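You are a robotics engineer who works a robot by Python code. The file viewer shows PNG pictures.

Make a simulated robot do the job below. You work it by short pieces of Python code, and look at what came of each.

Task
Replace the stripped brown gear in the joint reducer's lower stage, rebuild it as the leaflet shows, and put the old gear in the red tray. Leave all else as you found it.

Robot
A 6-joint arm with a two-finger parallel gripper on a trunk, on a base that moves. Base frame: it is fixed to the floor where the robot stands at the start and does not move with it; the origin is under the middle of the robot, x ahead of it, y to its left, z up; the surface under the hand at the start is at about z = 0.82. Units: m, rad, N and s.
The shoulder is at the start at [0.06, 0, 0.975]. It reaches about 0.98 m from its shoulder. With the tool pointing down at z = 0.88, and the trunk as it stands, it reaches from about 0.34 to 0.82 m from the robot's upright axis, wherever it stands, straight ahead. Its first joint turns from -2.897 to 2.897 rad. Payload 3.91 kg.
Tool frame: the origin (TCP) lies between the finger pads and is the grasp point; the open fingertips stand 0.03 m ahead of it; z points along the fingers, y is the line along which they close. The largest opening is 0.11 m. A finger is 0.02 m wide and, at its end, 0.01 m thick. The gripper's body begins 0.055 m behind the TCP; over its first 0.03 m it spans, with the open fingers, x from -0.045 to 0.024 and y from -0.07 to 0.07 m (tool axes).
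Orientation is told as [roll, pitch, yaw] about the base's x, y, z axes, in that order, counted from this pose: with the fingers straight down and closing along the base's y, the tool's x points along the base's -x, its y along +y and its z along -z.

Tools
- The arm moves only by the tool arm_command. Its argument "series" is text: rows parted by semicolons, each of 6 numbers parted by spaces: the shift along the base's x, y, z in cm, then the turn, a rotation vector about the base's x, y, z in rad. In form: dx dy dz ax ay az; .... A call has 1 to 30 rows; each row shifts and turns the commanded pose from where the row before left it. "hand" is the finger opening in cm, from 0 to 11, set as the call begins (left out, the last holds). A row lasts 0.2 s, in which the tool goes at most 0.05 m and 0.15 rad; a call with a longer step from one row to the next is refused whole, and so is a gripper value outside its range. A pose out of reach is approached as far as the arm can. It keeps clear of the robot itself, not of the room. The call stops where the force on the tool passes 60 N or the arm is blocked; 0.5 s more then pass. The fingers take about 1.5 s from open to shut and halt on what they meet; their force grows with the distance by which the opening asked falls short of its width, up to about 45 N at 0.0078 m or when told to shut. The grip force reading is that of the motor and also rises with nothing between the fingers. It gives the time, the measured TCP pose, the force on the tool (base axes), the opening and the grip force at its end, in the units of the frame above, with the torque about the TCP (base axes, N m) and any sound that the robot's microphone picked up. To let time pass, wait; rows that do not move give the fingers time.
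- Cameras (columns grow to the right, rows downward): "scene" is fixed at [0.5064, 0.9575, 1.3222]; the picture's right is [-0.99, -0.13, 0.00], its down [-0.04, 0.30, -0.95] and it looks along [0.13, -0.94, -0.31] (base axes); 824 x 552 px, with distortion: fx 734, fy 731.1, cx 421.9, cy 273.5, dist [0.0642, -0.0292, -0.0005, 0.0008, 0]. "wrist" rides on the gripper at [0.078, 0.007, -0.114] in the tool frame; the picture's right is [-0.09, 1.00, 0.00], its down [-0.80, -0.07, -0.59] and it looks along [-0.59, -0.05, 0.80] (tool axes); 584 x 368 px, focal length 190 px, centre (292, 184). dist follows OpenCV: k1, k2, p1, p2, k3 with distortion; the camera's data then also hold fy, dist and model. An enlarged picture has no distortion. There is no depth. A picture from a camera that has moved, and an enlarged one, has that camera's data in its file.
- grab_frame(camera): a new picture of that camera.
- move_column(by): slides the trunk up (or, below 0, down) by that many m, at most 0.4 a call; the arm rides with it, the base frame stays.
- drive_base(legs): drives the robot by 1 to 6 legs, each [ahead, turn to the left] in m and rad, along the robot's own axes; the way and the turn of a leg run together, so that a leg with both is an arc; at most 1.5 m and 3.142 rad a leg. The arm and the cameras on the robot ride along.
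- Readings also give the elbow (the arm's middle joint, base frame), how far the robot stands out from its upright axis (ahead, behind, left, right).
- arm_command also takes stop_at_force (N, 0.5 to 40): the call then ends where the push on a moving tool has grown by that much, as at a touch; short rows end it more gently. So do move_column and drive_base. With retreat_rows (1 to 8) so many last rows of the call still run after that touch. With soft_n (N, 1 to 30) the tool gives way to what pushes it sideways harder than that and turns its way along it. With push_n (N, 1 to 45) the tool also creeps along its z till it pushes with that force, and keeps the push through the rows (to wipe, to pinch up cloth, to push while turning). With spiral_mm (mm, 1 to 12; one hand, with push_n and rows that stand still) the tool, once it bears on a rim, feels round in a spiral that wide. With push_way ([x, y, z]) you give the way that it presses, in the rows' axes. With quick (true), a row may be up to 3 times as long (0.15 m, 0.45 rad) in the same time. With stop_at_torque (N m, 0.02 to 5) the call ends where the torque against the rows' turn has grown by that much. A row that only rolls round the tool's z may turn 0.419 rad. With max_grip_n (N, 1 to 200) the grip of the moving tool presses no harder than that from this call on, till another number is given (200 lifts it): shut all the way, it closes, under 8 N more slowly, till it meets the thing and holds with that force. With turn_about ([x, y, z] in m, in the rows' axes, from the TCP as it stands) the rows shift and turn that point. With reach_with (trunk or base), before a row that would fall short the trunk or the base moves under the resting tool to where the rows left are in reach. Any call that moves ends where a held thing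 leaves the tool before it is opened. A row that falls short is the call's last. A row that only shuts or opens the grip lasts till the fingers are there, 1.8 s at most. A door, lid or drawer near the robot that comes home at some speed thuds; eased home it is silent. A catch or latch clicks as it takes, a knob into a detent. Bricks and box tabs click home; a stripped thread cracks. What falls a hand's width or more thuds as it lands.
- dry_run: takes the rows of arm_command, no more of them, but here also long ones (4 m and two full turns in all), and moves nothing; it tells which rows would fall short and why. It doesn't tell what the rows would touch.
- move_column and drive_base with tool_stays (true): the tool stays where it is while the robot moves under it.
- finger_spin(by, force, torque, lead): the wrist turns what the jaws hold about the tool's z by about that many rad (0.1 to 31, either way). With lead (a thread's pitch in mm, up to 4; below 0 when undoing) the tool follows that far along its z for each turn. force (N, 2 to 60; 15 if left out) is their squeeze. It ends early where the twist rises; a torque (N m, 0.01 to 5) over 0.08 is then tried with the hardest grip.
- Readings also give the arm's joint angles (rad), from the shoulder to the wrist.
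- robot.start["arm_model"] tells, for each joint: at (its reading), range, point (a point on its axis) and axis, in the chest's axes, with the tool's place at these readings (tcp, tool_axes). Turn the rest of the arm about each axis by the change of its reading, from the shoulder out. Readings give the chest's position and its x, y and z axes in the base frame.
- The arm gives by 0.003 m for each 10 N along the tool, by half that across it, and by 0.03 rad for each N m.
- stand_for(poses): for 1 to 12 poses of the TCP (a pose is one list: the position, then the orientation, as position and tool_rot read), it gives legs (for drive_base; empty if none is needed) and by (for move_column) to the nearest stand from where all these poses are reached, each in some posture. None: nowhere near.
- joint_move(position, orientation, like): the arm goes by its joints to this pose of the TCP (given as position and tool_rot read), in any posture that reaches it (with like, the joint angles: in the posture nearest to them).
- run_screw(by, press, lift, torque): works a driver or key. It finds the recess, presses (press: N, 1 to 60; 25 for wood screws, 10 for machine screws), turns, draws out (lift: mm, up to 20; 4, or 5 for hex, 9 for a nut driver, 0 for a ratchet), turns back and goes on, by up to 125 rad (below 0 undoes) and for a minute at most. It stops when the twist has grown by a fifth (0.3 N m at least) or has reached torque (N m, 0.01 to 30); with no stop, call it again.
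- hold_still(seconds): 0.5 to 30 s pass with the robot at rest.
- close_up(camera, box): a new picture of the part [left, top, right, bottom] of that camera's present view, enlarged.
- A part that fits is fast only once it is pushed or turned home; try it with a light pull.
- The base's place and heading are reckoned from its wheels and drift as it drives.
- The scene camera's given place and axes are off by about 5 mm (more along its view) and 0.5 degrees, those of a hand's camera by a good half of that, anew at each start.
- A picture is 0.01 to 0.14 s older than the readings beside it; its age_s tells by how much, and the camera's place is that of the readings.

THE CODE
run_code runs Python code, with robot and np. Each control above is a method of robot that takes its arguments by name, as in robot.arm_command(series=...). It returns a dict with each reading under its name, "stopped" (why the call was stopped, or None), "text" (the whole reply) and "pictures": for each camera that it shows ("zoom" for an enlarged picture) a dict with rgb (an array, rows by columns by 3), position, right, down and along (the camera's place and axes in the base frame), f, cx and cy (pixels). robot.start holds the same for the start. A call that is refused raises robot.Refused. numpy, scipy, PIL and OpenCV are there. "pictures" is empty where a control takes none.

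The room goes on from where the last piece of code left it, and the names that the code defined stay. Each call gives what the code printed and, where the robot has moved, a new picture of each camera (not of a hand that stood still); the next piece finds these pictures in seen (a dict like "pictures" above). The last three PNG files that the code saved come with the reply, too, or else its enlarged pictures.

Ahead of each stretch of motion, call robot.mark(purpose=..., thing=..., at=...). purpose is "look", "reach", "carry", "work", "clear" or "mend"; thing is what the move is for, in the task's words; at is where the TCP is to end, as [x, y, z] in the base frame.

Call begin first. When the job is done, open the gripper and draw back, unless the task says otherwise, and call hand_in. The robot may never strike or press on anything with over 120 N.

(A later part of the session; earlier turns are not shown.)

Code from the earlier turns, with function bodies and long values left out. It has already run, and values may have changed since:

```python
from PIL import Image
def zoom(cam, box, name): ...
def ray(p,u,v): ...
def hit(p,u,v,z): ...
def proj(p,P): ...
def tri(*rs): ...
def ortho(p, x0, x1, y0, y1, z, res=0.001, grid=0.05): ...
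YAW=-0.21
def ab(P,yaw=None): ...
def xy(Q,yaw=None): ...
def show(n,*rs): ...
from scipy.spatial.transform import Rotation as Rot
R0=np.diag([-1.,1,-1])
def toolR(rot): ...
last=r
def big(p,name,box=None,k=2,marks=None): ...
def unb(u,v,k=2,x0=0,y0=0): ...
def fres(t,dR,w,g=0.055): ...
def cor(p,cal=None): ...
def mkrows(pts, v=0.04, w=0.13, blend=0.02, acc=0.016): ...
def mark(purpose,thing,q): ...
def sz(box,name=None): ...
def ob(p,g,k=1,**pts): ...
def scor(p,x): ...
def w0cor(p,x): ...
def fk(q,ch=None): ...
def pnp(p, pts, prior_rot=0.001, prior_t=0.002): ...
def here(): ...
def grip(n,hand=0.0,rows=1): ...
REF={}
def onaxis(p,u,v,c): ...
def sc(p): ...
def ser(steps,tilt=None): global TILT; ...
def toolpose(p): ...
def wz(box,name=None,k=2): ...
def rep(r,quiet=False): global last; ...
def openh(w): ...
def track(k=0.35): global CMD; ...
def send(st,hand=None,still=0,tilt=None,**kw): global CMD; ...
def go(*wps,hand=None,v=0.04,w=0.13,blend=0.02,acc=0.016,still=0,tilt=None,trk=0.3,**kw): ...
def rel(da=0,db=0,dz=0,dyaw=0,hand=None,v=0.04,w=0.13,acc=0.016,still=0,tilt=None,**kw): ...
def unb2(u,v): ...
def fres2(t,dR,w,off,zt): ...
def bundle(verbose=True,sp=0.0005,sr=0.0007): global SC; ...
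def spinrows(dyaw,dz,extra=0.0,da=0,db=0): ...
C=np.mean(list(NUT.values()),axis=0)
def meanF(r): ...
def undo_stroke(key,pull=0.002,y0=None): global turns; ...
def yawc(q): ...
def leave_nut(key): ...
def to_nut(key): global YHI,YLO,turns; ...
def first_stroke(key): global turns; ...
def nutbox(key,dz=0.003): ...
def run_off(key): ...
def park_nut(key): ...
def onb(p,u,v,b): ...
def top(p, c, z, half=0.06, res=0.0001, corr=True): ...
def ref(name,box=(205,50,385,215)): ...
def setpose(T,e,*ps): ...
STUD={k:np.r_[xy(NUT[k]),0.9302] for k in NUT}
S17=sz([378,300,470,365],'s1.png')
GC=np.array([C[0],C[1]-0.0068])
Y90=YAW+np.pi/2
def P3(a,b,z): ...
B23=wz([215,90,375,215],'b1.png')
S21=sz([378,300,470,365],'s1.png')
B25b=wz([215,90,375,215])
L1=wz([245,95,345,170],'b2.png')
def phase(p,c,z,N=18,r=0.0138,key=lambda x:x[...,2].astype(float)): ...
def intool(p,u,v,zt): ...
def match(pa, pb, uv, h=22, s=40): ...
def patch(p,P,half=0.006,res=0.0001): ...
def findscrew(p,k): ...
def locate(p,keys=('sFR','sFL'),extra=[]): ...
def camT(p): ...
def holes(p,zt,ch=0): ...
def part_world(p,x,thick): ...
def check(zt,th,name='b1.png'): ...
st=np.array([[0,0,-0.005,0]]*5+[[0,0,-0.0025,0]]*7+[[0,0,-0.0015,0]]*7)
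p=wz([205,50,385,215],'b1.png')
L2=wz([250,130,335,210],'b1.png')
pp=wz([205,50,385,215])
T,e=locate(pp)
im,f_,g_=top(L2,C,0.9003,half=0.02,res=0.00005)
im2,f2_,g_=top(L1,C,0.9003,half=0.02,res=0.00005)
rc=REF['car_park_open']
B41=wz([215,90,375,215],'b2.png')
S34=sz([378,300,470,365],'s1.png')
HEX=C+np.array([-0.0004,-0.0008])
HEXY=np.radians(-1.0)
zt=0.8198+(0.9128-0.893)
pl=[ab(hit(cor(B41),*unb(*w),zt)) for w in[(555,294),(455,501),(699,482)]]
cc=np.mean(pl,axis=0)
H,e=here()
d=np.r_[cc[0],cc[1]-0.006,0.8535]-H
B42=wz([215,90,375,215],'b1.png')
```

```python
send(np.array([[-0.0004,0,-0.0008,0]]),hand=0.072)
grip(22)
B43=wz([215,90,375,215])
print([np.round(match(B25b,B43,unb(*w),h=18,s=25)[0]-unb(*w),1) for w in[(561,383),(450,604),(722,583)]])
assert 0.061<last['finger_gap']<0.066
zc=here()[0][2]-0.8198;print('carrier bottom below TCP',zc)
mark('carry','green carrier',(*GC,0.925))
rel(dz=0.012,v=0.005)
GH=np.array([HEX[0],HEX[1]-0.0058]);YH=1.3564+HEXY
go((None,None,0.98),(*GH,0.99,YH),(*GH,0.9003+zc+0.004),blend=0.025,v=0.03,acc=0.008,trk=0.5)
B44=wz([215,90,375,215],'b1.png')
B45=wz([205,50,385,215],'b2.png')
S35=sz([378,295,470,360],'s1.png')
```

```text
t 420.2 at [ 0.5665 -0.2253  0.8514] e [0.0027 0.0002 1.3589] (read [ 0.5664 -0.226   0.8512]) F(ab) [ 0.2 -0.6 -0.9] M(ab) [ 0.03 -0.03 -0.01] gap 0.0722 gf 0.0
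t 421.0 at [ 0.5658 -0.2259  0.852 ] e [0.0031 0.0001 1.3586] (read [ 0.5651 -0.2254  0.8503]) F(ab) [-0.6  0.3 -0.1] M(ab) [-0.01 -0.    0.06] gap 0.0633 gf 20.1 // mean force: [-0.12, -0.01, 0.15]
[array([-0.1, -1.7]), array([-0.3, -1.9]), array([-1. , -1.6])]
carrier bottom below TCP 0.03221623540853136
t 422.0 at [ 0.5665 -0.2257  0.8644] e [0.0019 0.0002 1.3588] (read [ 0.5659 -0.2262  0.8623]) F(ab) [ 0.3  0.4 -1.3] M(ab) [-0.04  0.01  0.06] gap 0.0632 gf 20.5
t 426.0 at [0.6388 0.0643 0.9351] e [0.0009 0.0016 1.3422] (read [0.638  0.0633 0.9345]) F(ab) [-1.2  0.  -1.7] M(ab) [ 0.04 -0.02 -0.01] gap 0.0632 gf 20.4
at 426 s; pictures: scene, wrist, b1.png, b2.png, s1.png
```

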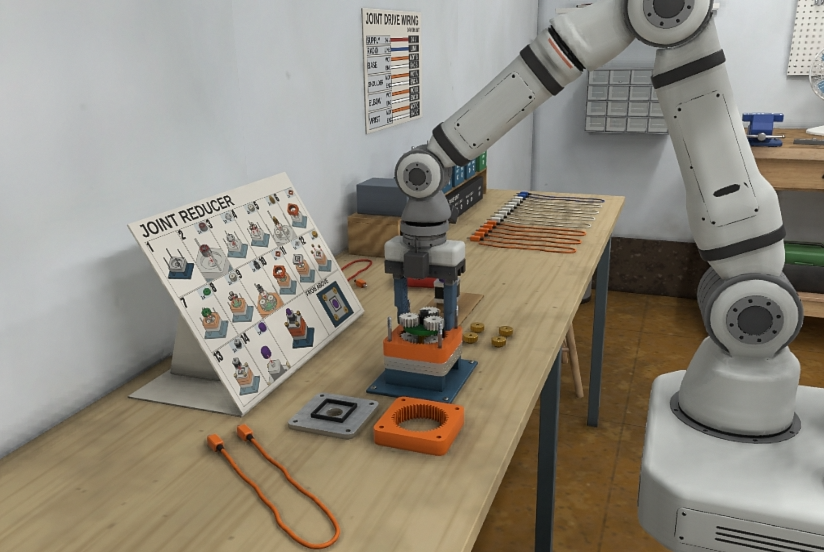

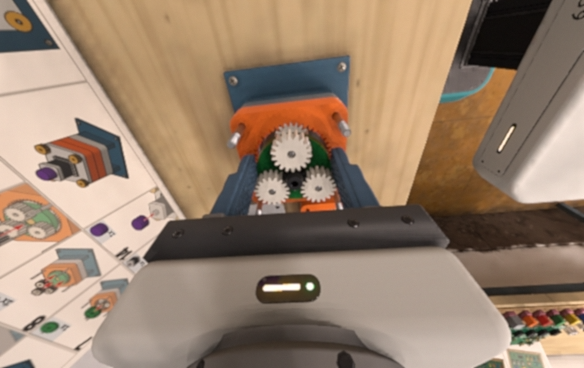

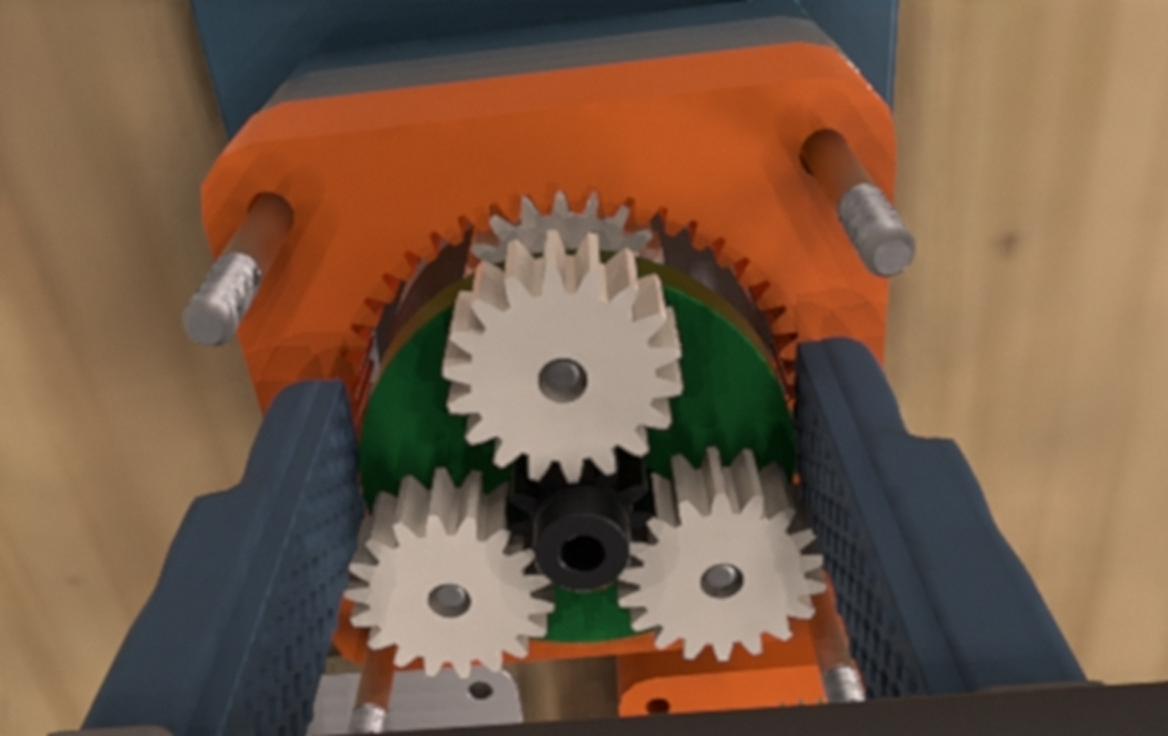

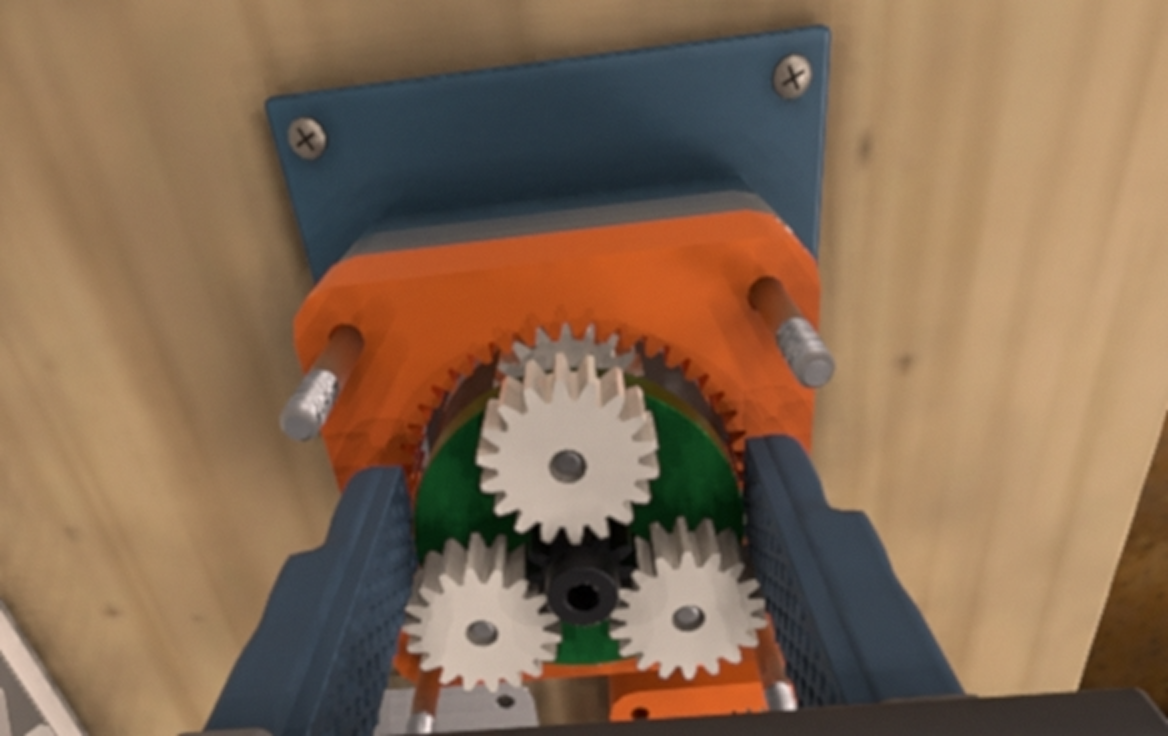

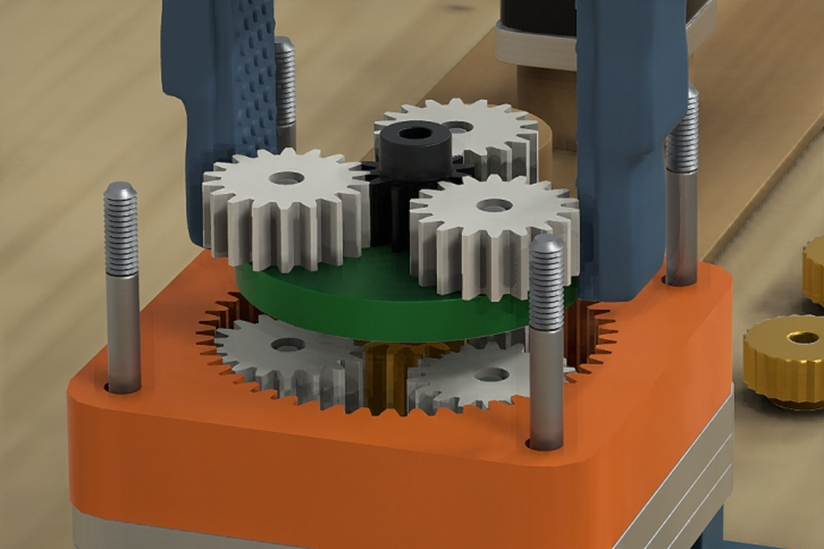

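```python
T,e=locate(B45,('sFR','sBR'),[(STUD['BR'],unb(298,424)),(STUD['FR'],unb(817,369))]);setpose(T,e,B44)
def carrier(p,ws,ztool):
    pl=[intool(p,*unb(*w),ztool) for w in ws];cc=np.mean(pl,axis=0)
    ang=np.mean([(np.arctan2(q[1]-cc[1],q[0]-cc[0])-t+np.pi)%(2*np.pi)-np.pi for q,t in zip(pl,np.radians([0,-120,120]))])
    Tt,Rt=toolpose(p);W=ab(Tt+Rt@(cc+[0,0,0.0198]));yaw=Rot.from_matrix(Rt@R0.T).as_euler('xyz')[2]-ang-Y90
    print('in tool',cc,'r',[np.hypot(*(q-cc)[:2]).round(4) for q in pl],'world off mm',(W[:2]-C)*1000,W[2].round(4),'yaw deg',np.degrees(yaw).round(2));return W,yaw,cc
W,yw,cin=carrier(B44,[(563,379),(449,599),(722,580)],zc-0.0198)
pr=REF['car_in'][2];T,e=locate(pr,('sFR','sBR'));setpose(T,e,B23)
carrier(B23,[(559,381),(447,602),(720,581)],0.0114)
print('hex',(HEX-C)*1000)
```

```text
locate [0.6388 0.064  0.9353] [0.0013 0.0018 1.3419] vs [0.6388 0.0643 0.9351] [0.87, 0.94] 1.5
in tool [-0.0067 -0.0001  0.0124] r [np.float64(0.0227), np.float64(0.0228), np.float64(0.0229)] world off mm [-0.3362 -1.0434] 0.9031 yaw deg -1.15
locate [0.6396 0.0656 0.9243] [0.0006 0.002  1.3565] vs [0.6396 0.0663 0.9242] [0.86, 0.91] 1.0
in tool [-0.0063 -0.0004  0.0114] r [np.float64(0.0226), np.float64(0.0228), np.float64(0.0227)] world off mm [0.7339 0.1451] 0.8931 yaw deg 0.12
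hex [-0.4 -0.8]
at 426 s; pictures: none, as the robot has not moved
```

```python
st=np.array([[0,0.0002,-0.0012,0]]+[[0,0,-0.0012,0]]*10)
send(st,stop_at_force=4)
B44=wz([215,90,375,215],'b1.png')
S36=sz([378,300,470,365],'s1.png')
```

```text
t 428.4 at [0.6384 0.0653 0.9239] e [0.0002 0.001  1.3425] (read [0.6403 0.0639 0.923 ]) F(ab) [ 0.2 -0.2  3.3] M(ab) [-0.    0.02  0.  ] gap 0.0632 gf 20.2
at 428 s; pictures: scene, wrist, b1.png, s1.png
```

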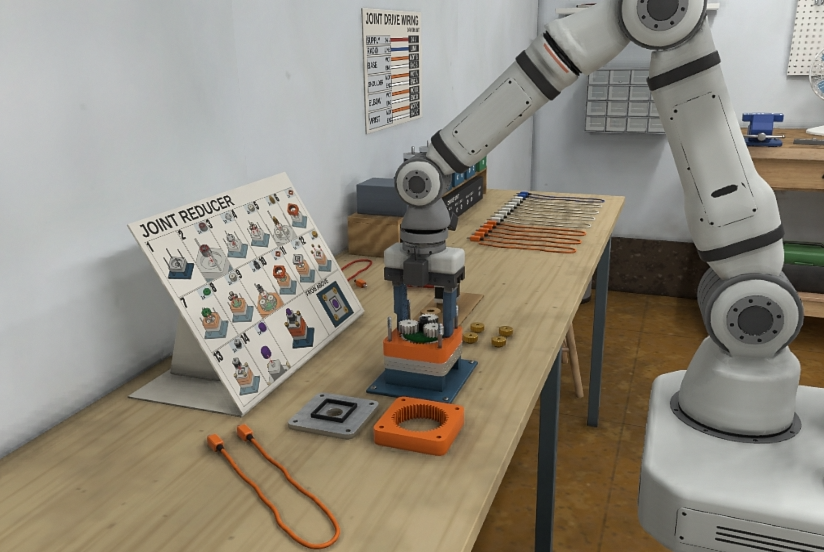

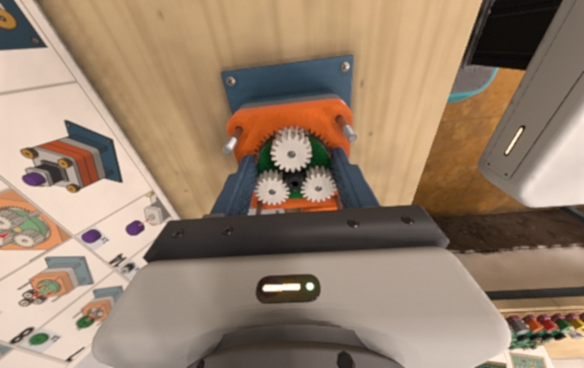

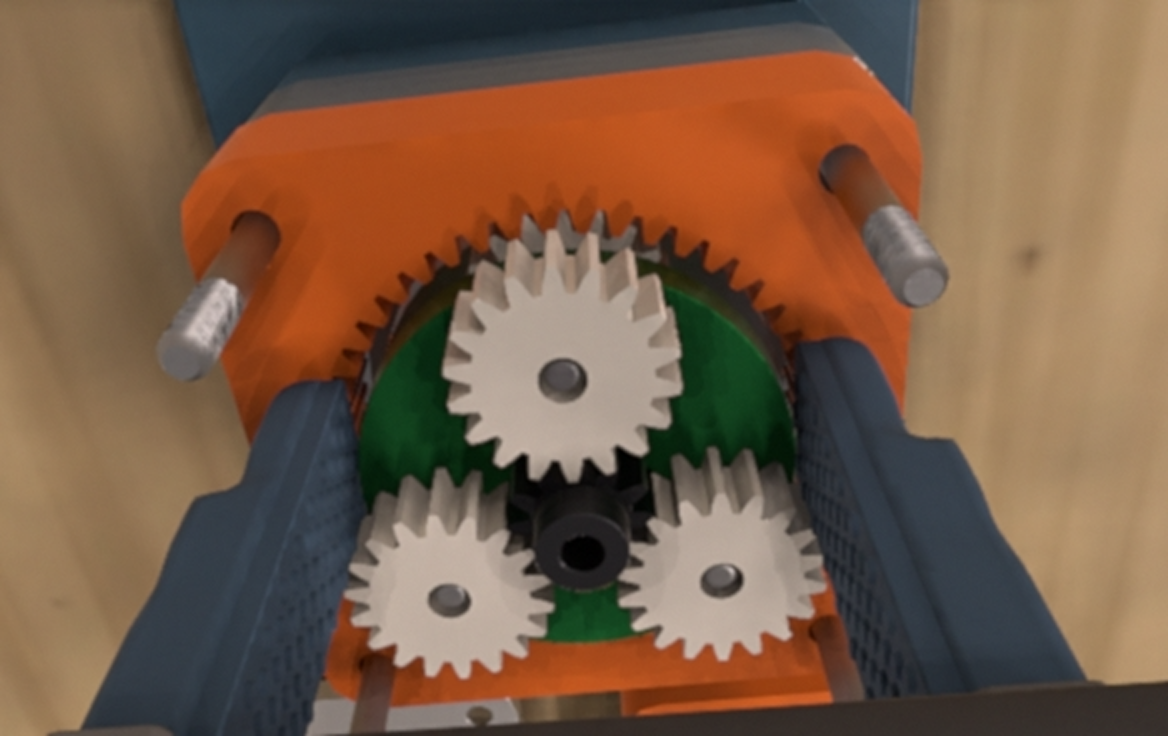

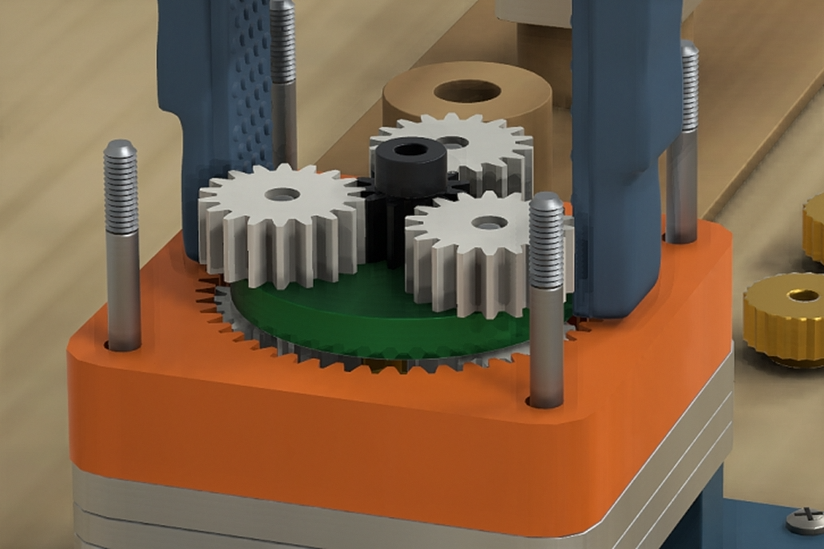

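```python
mark('clear','green carrier',(*GH,0.975))
openh(0.080)
B46=wz([215,90,375,215],'b1.png');pp=wz([205,50,385,215]);T,e=locate(pp,('sFR','sBR'));setpose(T,e,B46)
S37=sz([378,300,470,365])
go((None,None,0.972),v=0.025,trk=0)
r2=REF['ring2_park_open'];print(r2[0],r2[3])
mark('reach','upper ring gear',(*r2[0][0][:2],0.856))
go((None,None,0.99,1.25),(0.5905,0.2245,0.985,-0.1),(0.5905,0.2245,0.89,-0.2145),hand=0.11,blend=0.02,w=0.148,trk=0.5)
B47=wz([205,50,385,215],'b2.png')
Image.fromarray(np.vstack([S17['rgb'][100:420],S37['rgb'][100:420]])).save('s1.png')
```

```text
t 429.6 at [0.6388 0.0653 0.9242] e [0.0007 0.0011 1.3424] (read [0.6405 0.0639 0.9227]) F(ab) [ 0.2 -0.2  0.2] M(ab) [-0.02 -0.   -0.04] gap 0.0800 gf 0.1 // mean force: [0.03, 0.19, 0.22]
locate [0.6393 0.065  0.9245] [0.0006 0.0011 1.3424] vs [0.6388 0.0653 0.9242] [0.86, 0.94] 0.6
t 430.6 at [0.6403 0.0646 0.9735] e [-0.0002  0.001   1.3411] (read [0.6391 0.062  0.9732]) F(ab) [ 1.2  0.9 -0.4] M(ab) [-0.01 -0.03  0.  ] gap 0.0800 gf 0.0
(array([0.5898, 0.2243, 0.856 ]), array([-0.0015,  0.0013, -0.2148])) [ 0.5902  0.225   0.856  -0.2137]
t 433.8 at [0.5908 0.2244 0.8913] e [-0.0013 -0.0031 -0.2186] (read [0.5908 0.2232 0.89  ]) F(ab) [-0.3  0.3  0. ] M(ab) [ 0.02 -0.04  0.  ] gap 0.1097 gf 0.0
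at 434 s; pictures: scene, wrist, b1.png, b2.png, s1.png
```

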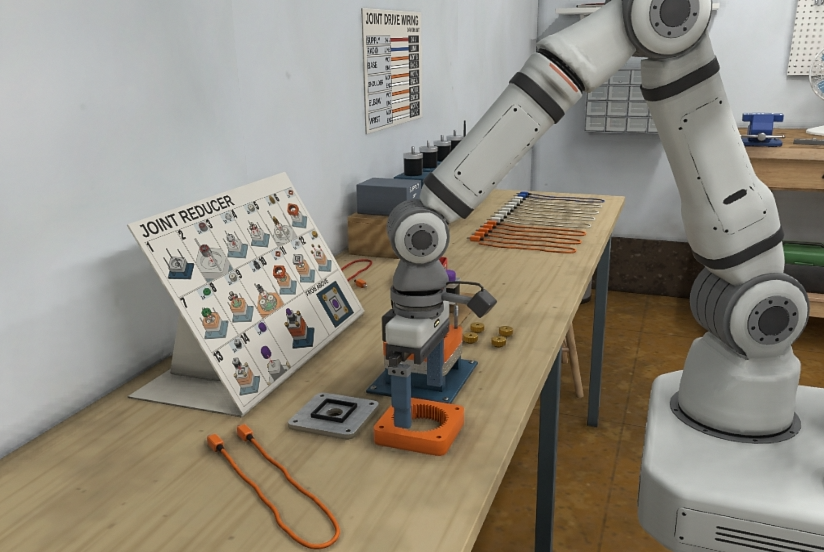

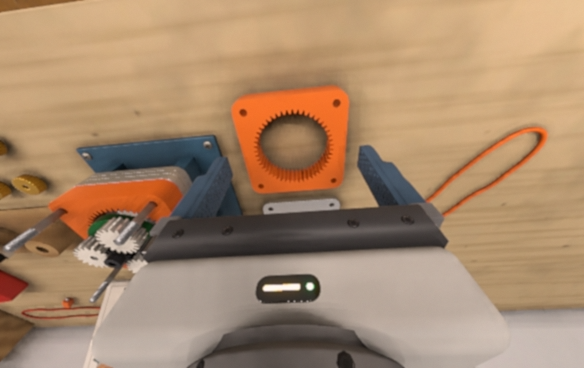

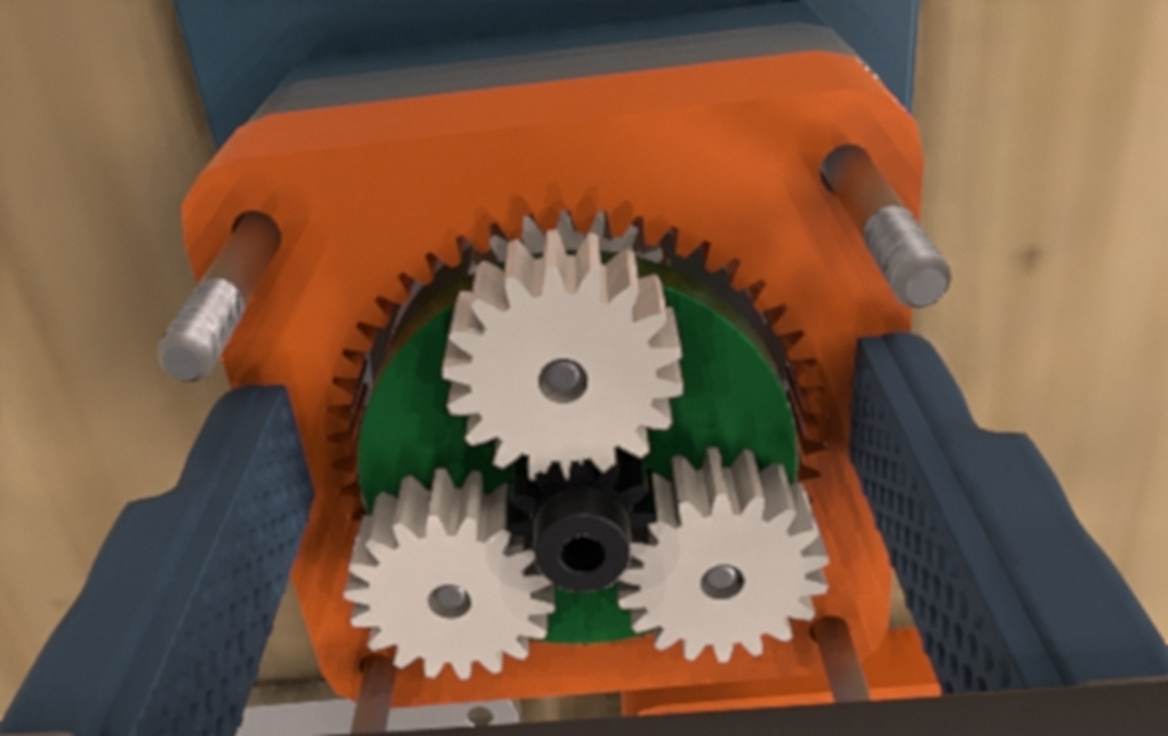

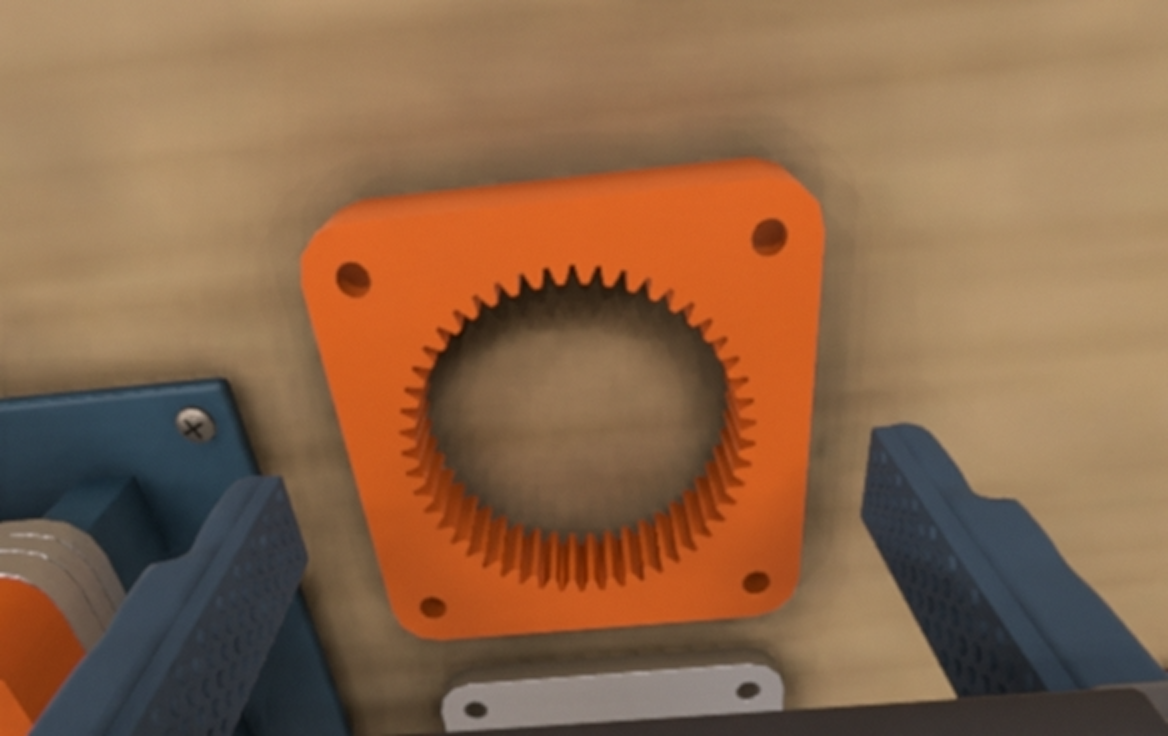

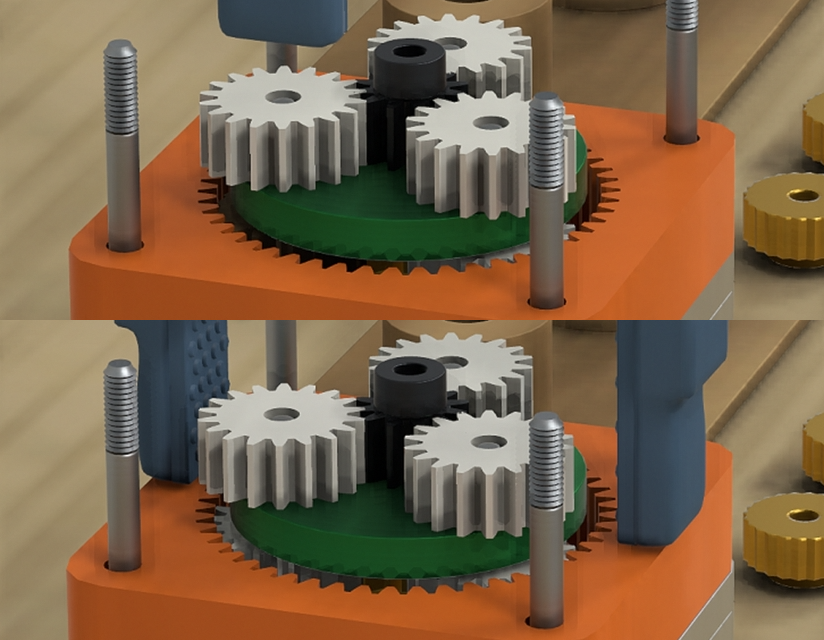

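```python
big(L2,'b2.png')
Image.fromarray(np.vstack([S21['rgb'][200:400,170:630],S34['rgb'][200:400,170:630]])).resize((1150,1000),Image.BICUBIC).save('s1.png')
hs=[ab(hit(cor(B47),*unb(*w),0.8408)) for w in [(352,279),(769,236),(433,607),(755,582)]];cc=np.mean(hs,axis=0);print(cc,np.array(hs)-cc)
H,e=here()
d=np.r_[cc[:2],0.8562]-H;print(d)
rel(da=d[0],db=d[1],dz=d[2],dyaw=0.005,v=0.016)
grip(25)
ref('ring2_held');print(holes(REF['ring2_held'][2],0.015))
```

```text
[0.5904 0.2246 0.8408] [[-0.0393 -0.0392  0.    ]
 [-0.0393  0.0393  0.    ]
 [ 0.0392 -0.0391  0.    ]
 [ 0.0394  0.0391  0.    ]]
[-0.0003  0.0003 -0.0351]
t 434.8 at [0.5911 0.2259 0.8554] e [-0.0024 -0.0017 -0.2104] (read [0.5916 0.2248 0.8546]) F(ab) [0.4 0.8 0.3] M(ab) [-0.01 -0.04 -0.01] gap 0.1097 gf 0.0
t 436.0 at [0.5898 0.2246 0.856 ] e [-0.0029 -0.0005 -0.2096] (read [0.5896 0.2247 0.8551]) F(ab) [-0.5 -1.3  0.8] M(ab) [-0.1   0.07 -0.01] gap 0.0974 gf 22.3 // mean force: [-0.24, 0.01, 0.77]
(array([-0.    , -0.0002,  0.0151, -0.001 ,  0.0001,  0.0014]), np.float64(0.5), [array([305., 345.]), array([810., 301.]), array([407., 708.]), array([780., 684.])])
at 436 s; pictures: scene, wrist, b2.png, s1.png
```

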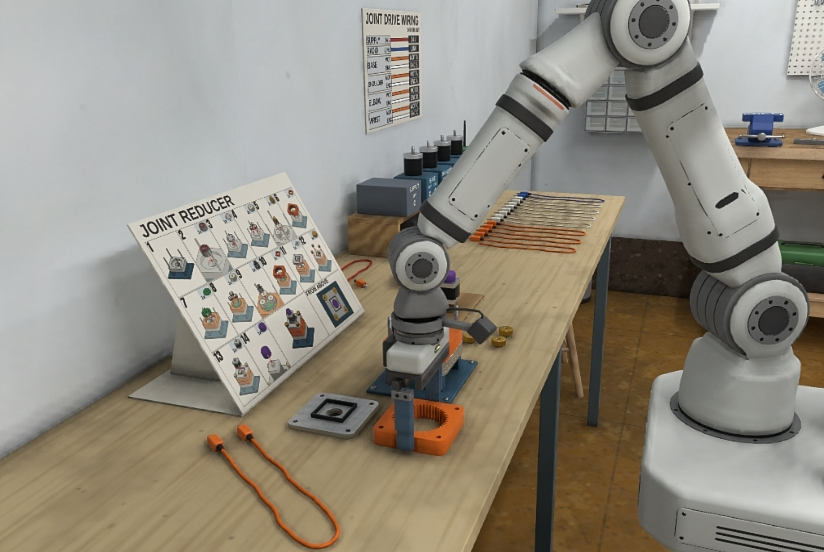

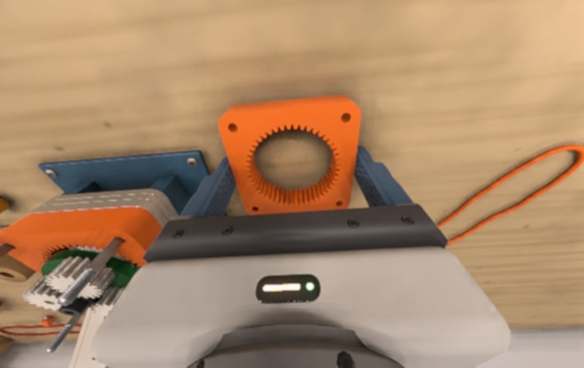

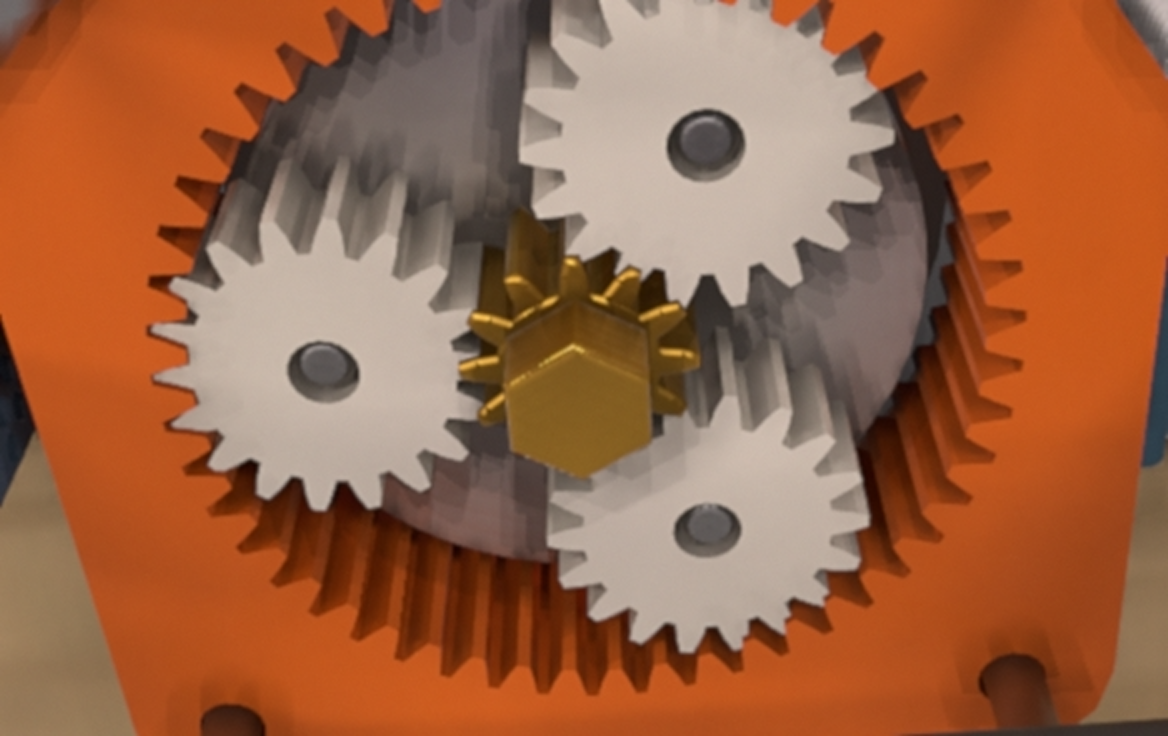

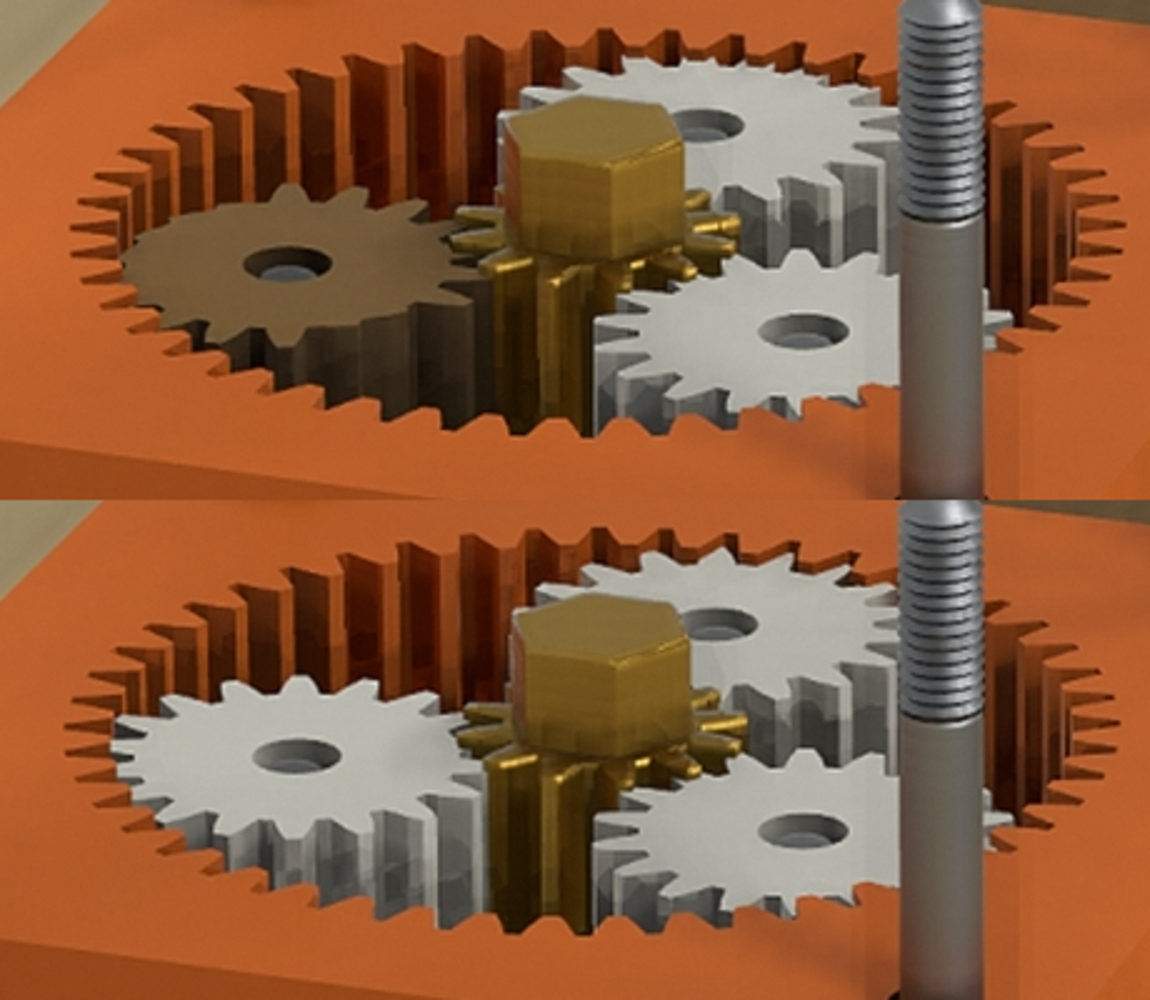

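```python
mark('carry','upper ring gear',(*C,0.9285))
go((None,None,0.997),(*C,0.997,YAW+0.001),(*C,0.972),blend=0.02,v=0.035,acc=0.012,trk=0.5)
Pb,e=check(0.015,0.021)
```

```text
t 438.5 at [0.6394 0.0714 0.9714] e [-0.     -0.0005 -0.2084] (read [0.6397 0.0715 0.9711]) F(ab) [ 0.2  0.2 -1.1] M(ab) [-0.01 -0.01  0.03] gap 0.0974 gf 22.5
locate [0.64   0.0717 0.9714] [ 0.     -0.0006 -0.2085] vs [0.6394 0.0714 0.9714] [0.99, 0.99] 0.9
in hand [-0.0001 -0.0002  0.0151 -0.0007  0.0003  0.0013] 0.2 | bottom centre off [ 0.7836 -0.1703] z 0.9353 e [ 0.0008 -0.0002  0.0002]
at 439 s; pictures: scene, wrist, b1.png
```

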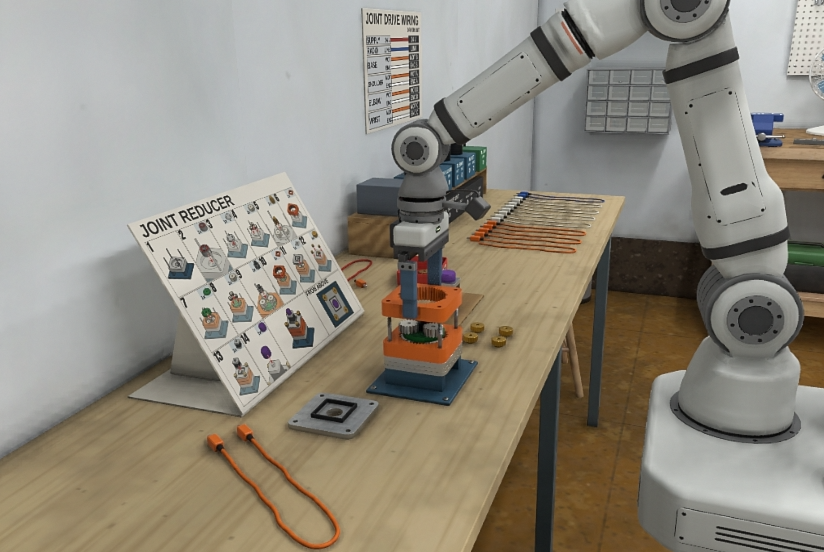

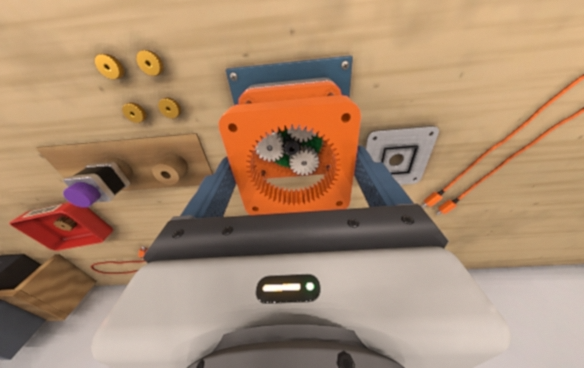

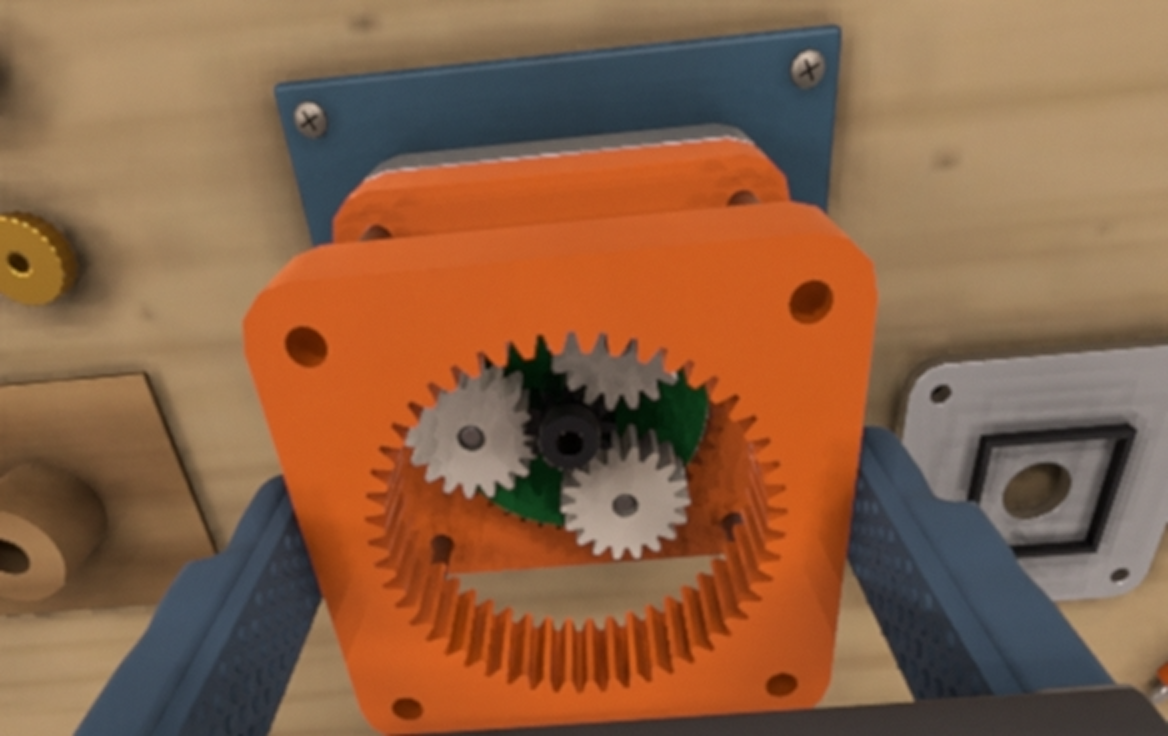

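```python
st=np.array([[-0.0006,0.0001,-0.001,0],[0,0,-0.0015,0]]+[[0,0,-0.002,0]]*4+[[0,0,-0.0035,0]]*3+[[0,0,-0.002,0]]*10+[[0,0,-0.0015,0]]*4)
send(st,stop_at_force=6)
p=wz([205,50,385,215],'b1.png');locate(p)
S38=sz([378,295,470,360],'s1.png')
```

```text
t 443.7 at [0.639  0.0719 0.9291] e [-0.0008 -0.0022 -0.2094] (read [0.6395 0.072  0.9271]) F(ab) [-0.9  1.   0.2] M(ab) [-0.06 -0.09 -0.05] gap 0.0974 gf 21.8 STOP: stopped in row 23: the force on the tool changed by as much as was asked; the commanded pose now lies on the r
locate [0.6394 0.0719 0.9291] [-0.0008 -0.0023 -0.2095] vs [0.639  0.0719 0.9291] [0.99, 0.99] 0.5
at 444 s; pictures: scene, wrist, b1.png, s1.png
```

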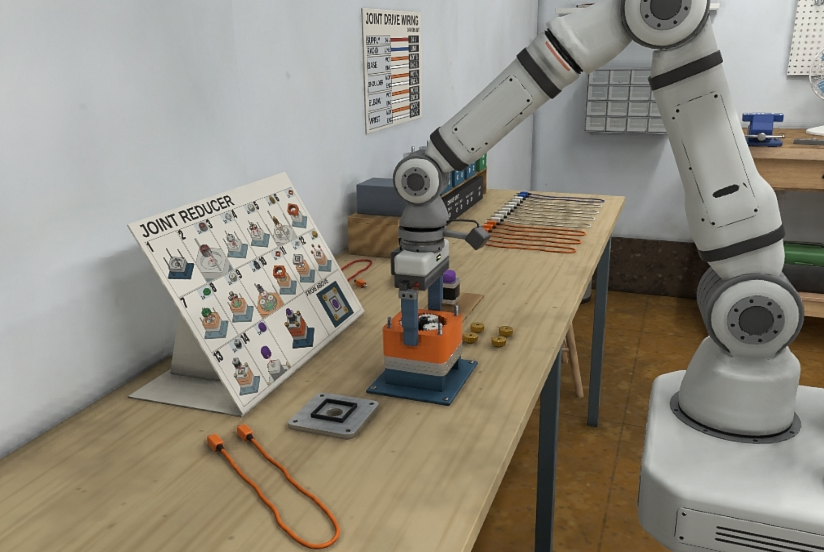

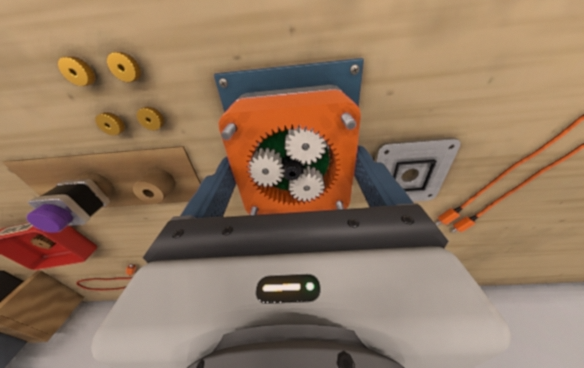

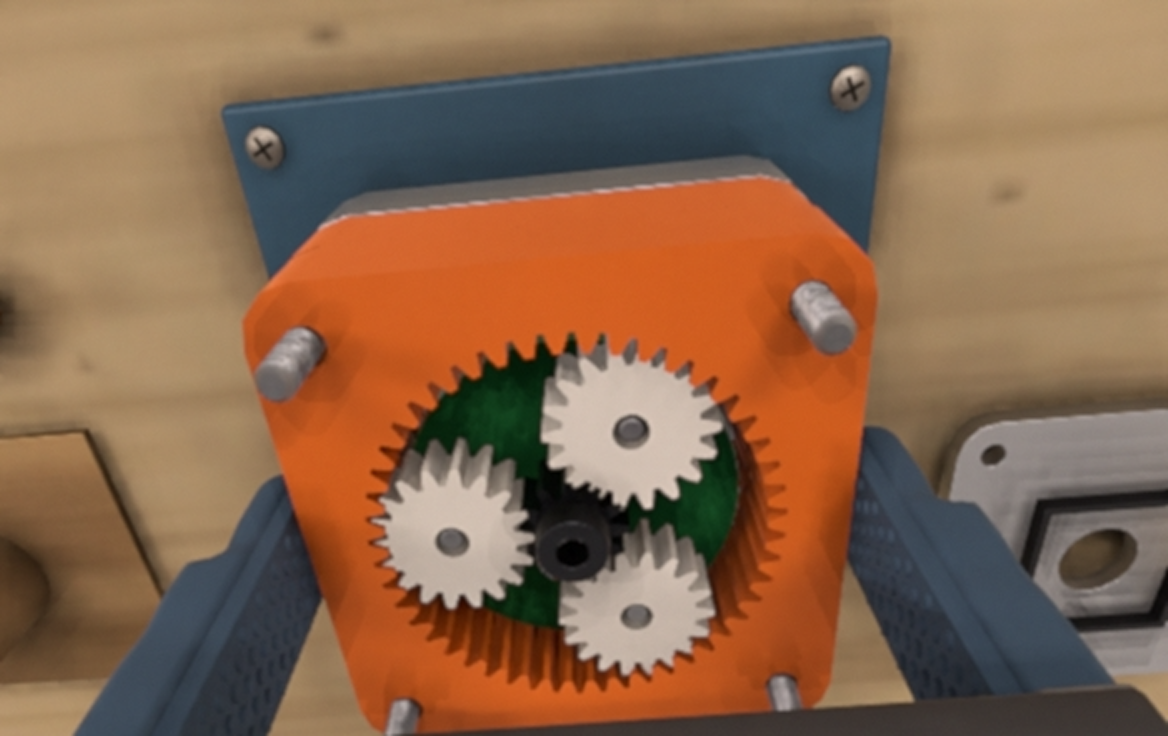

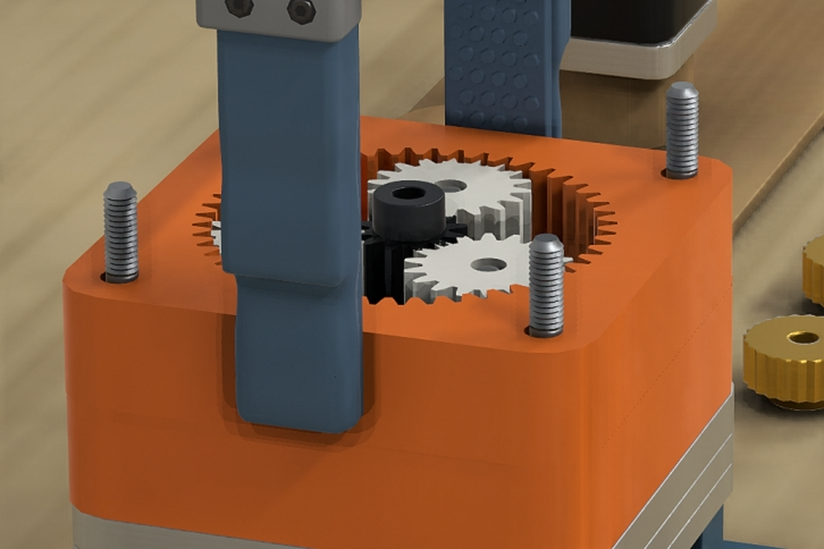

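```python
mark('clear','upper ring gear',(*C,0.97))
openh(0.11)
U3=wz([250,130,335,210],'b1.png');pp=wz([205,50,385,215]);T,e=locate(pp);setpose(T,e,U3)
rc=REF['cover_park_open'];print(rc[0],rc[3])
mark('reach','cover',(*rc[0][0][:2],0.852))
go((None,None,0.992),(0.7155,0.2255,0.99,-0.207),(0.7155,0.2255,0.875),blend=0.02,trk=0.5)
B48=wz([205,50,385,215],'b2.png')
x,er,uv=holes(B48,here()[0][2]-0.8275);Pb,e=part_world(B48,x,0.0);print(x,er,uv,Pb,e)
```

```text
t 444.4 at [0.639  0.0719 0.929 ] e [-0.0008 -0.0024 -0.2095] (read [0.6396 0.072  0.9269]) F(ab) [ 0.7  0.2 -1. ] M(ab) [-0.04 -0.04  0.02] gap 0.1100 gf 0.1 // mean force: [-0.13, 0.17, 0.64]
locate [0.6395 0.0719 0.9289] [-0.0008 -0.0024 -0.2095] vs [0.639  0.0719 0.929 ] [0.99, 0.99] 0.6
(array([0.7157, 0.2257, 0.8517]), array([-0.0003, -0.0003, -0.2062])) [ 0.7154  0.225   0.8521 -0.2077]
t 446.9 at [0.7158 0.2285 0.8765] e [ 0.0025  0.0027 -0.2104] (read [0.7158 0.2286 0.8751]) F(ab) [ 0.2 -0.5  0.7] M(ab) [0.01 0.02 0.01] gap 0.1100 gf 0.0
[ 0.0007 -0.0025  0.0482 -0.0001 -0.0019 -0.0024] 0.5 [array([336., 282.]), array([755., 241.]), array([418., 612.]), array([743., 588.])] [0.7151 0.2261 0.8283] [ 0.0026  0.0008 -0.208 ]
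at 447 s; pictures: scene, wrist, b1.png, b2.png
```

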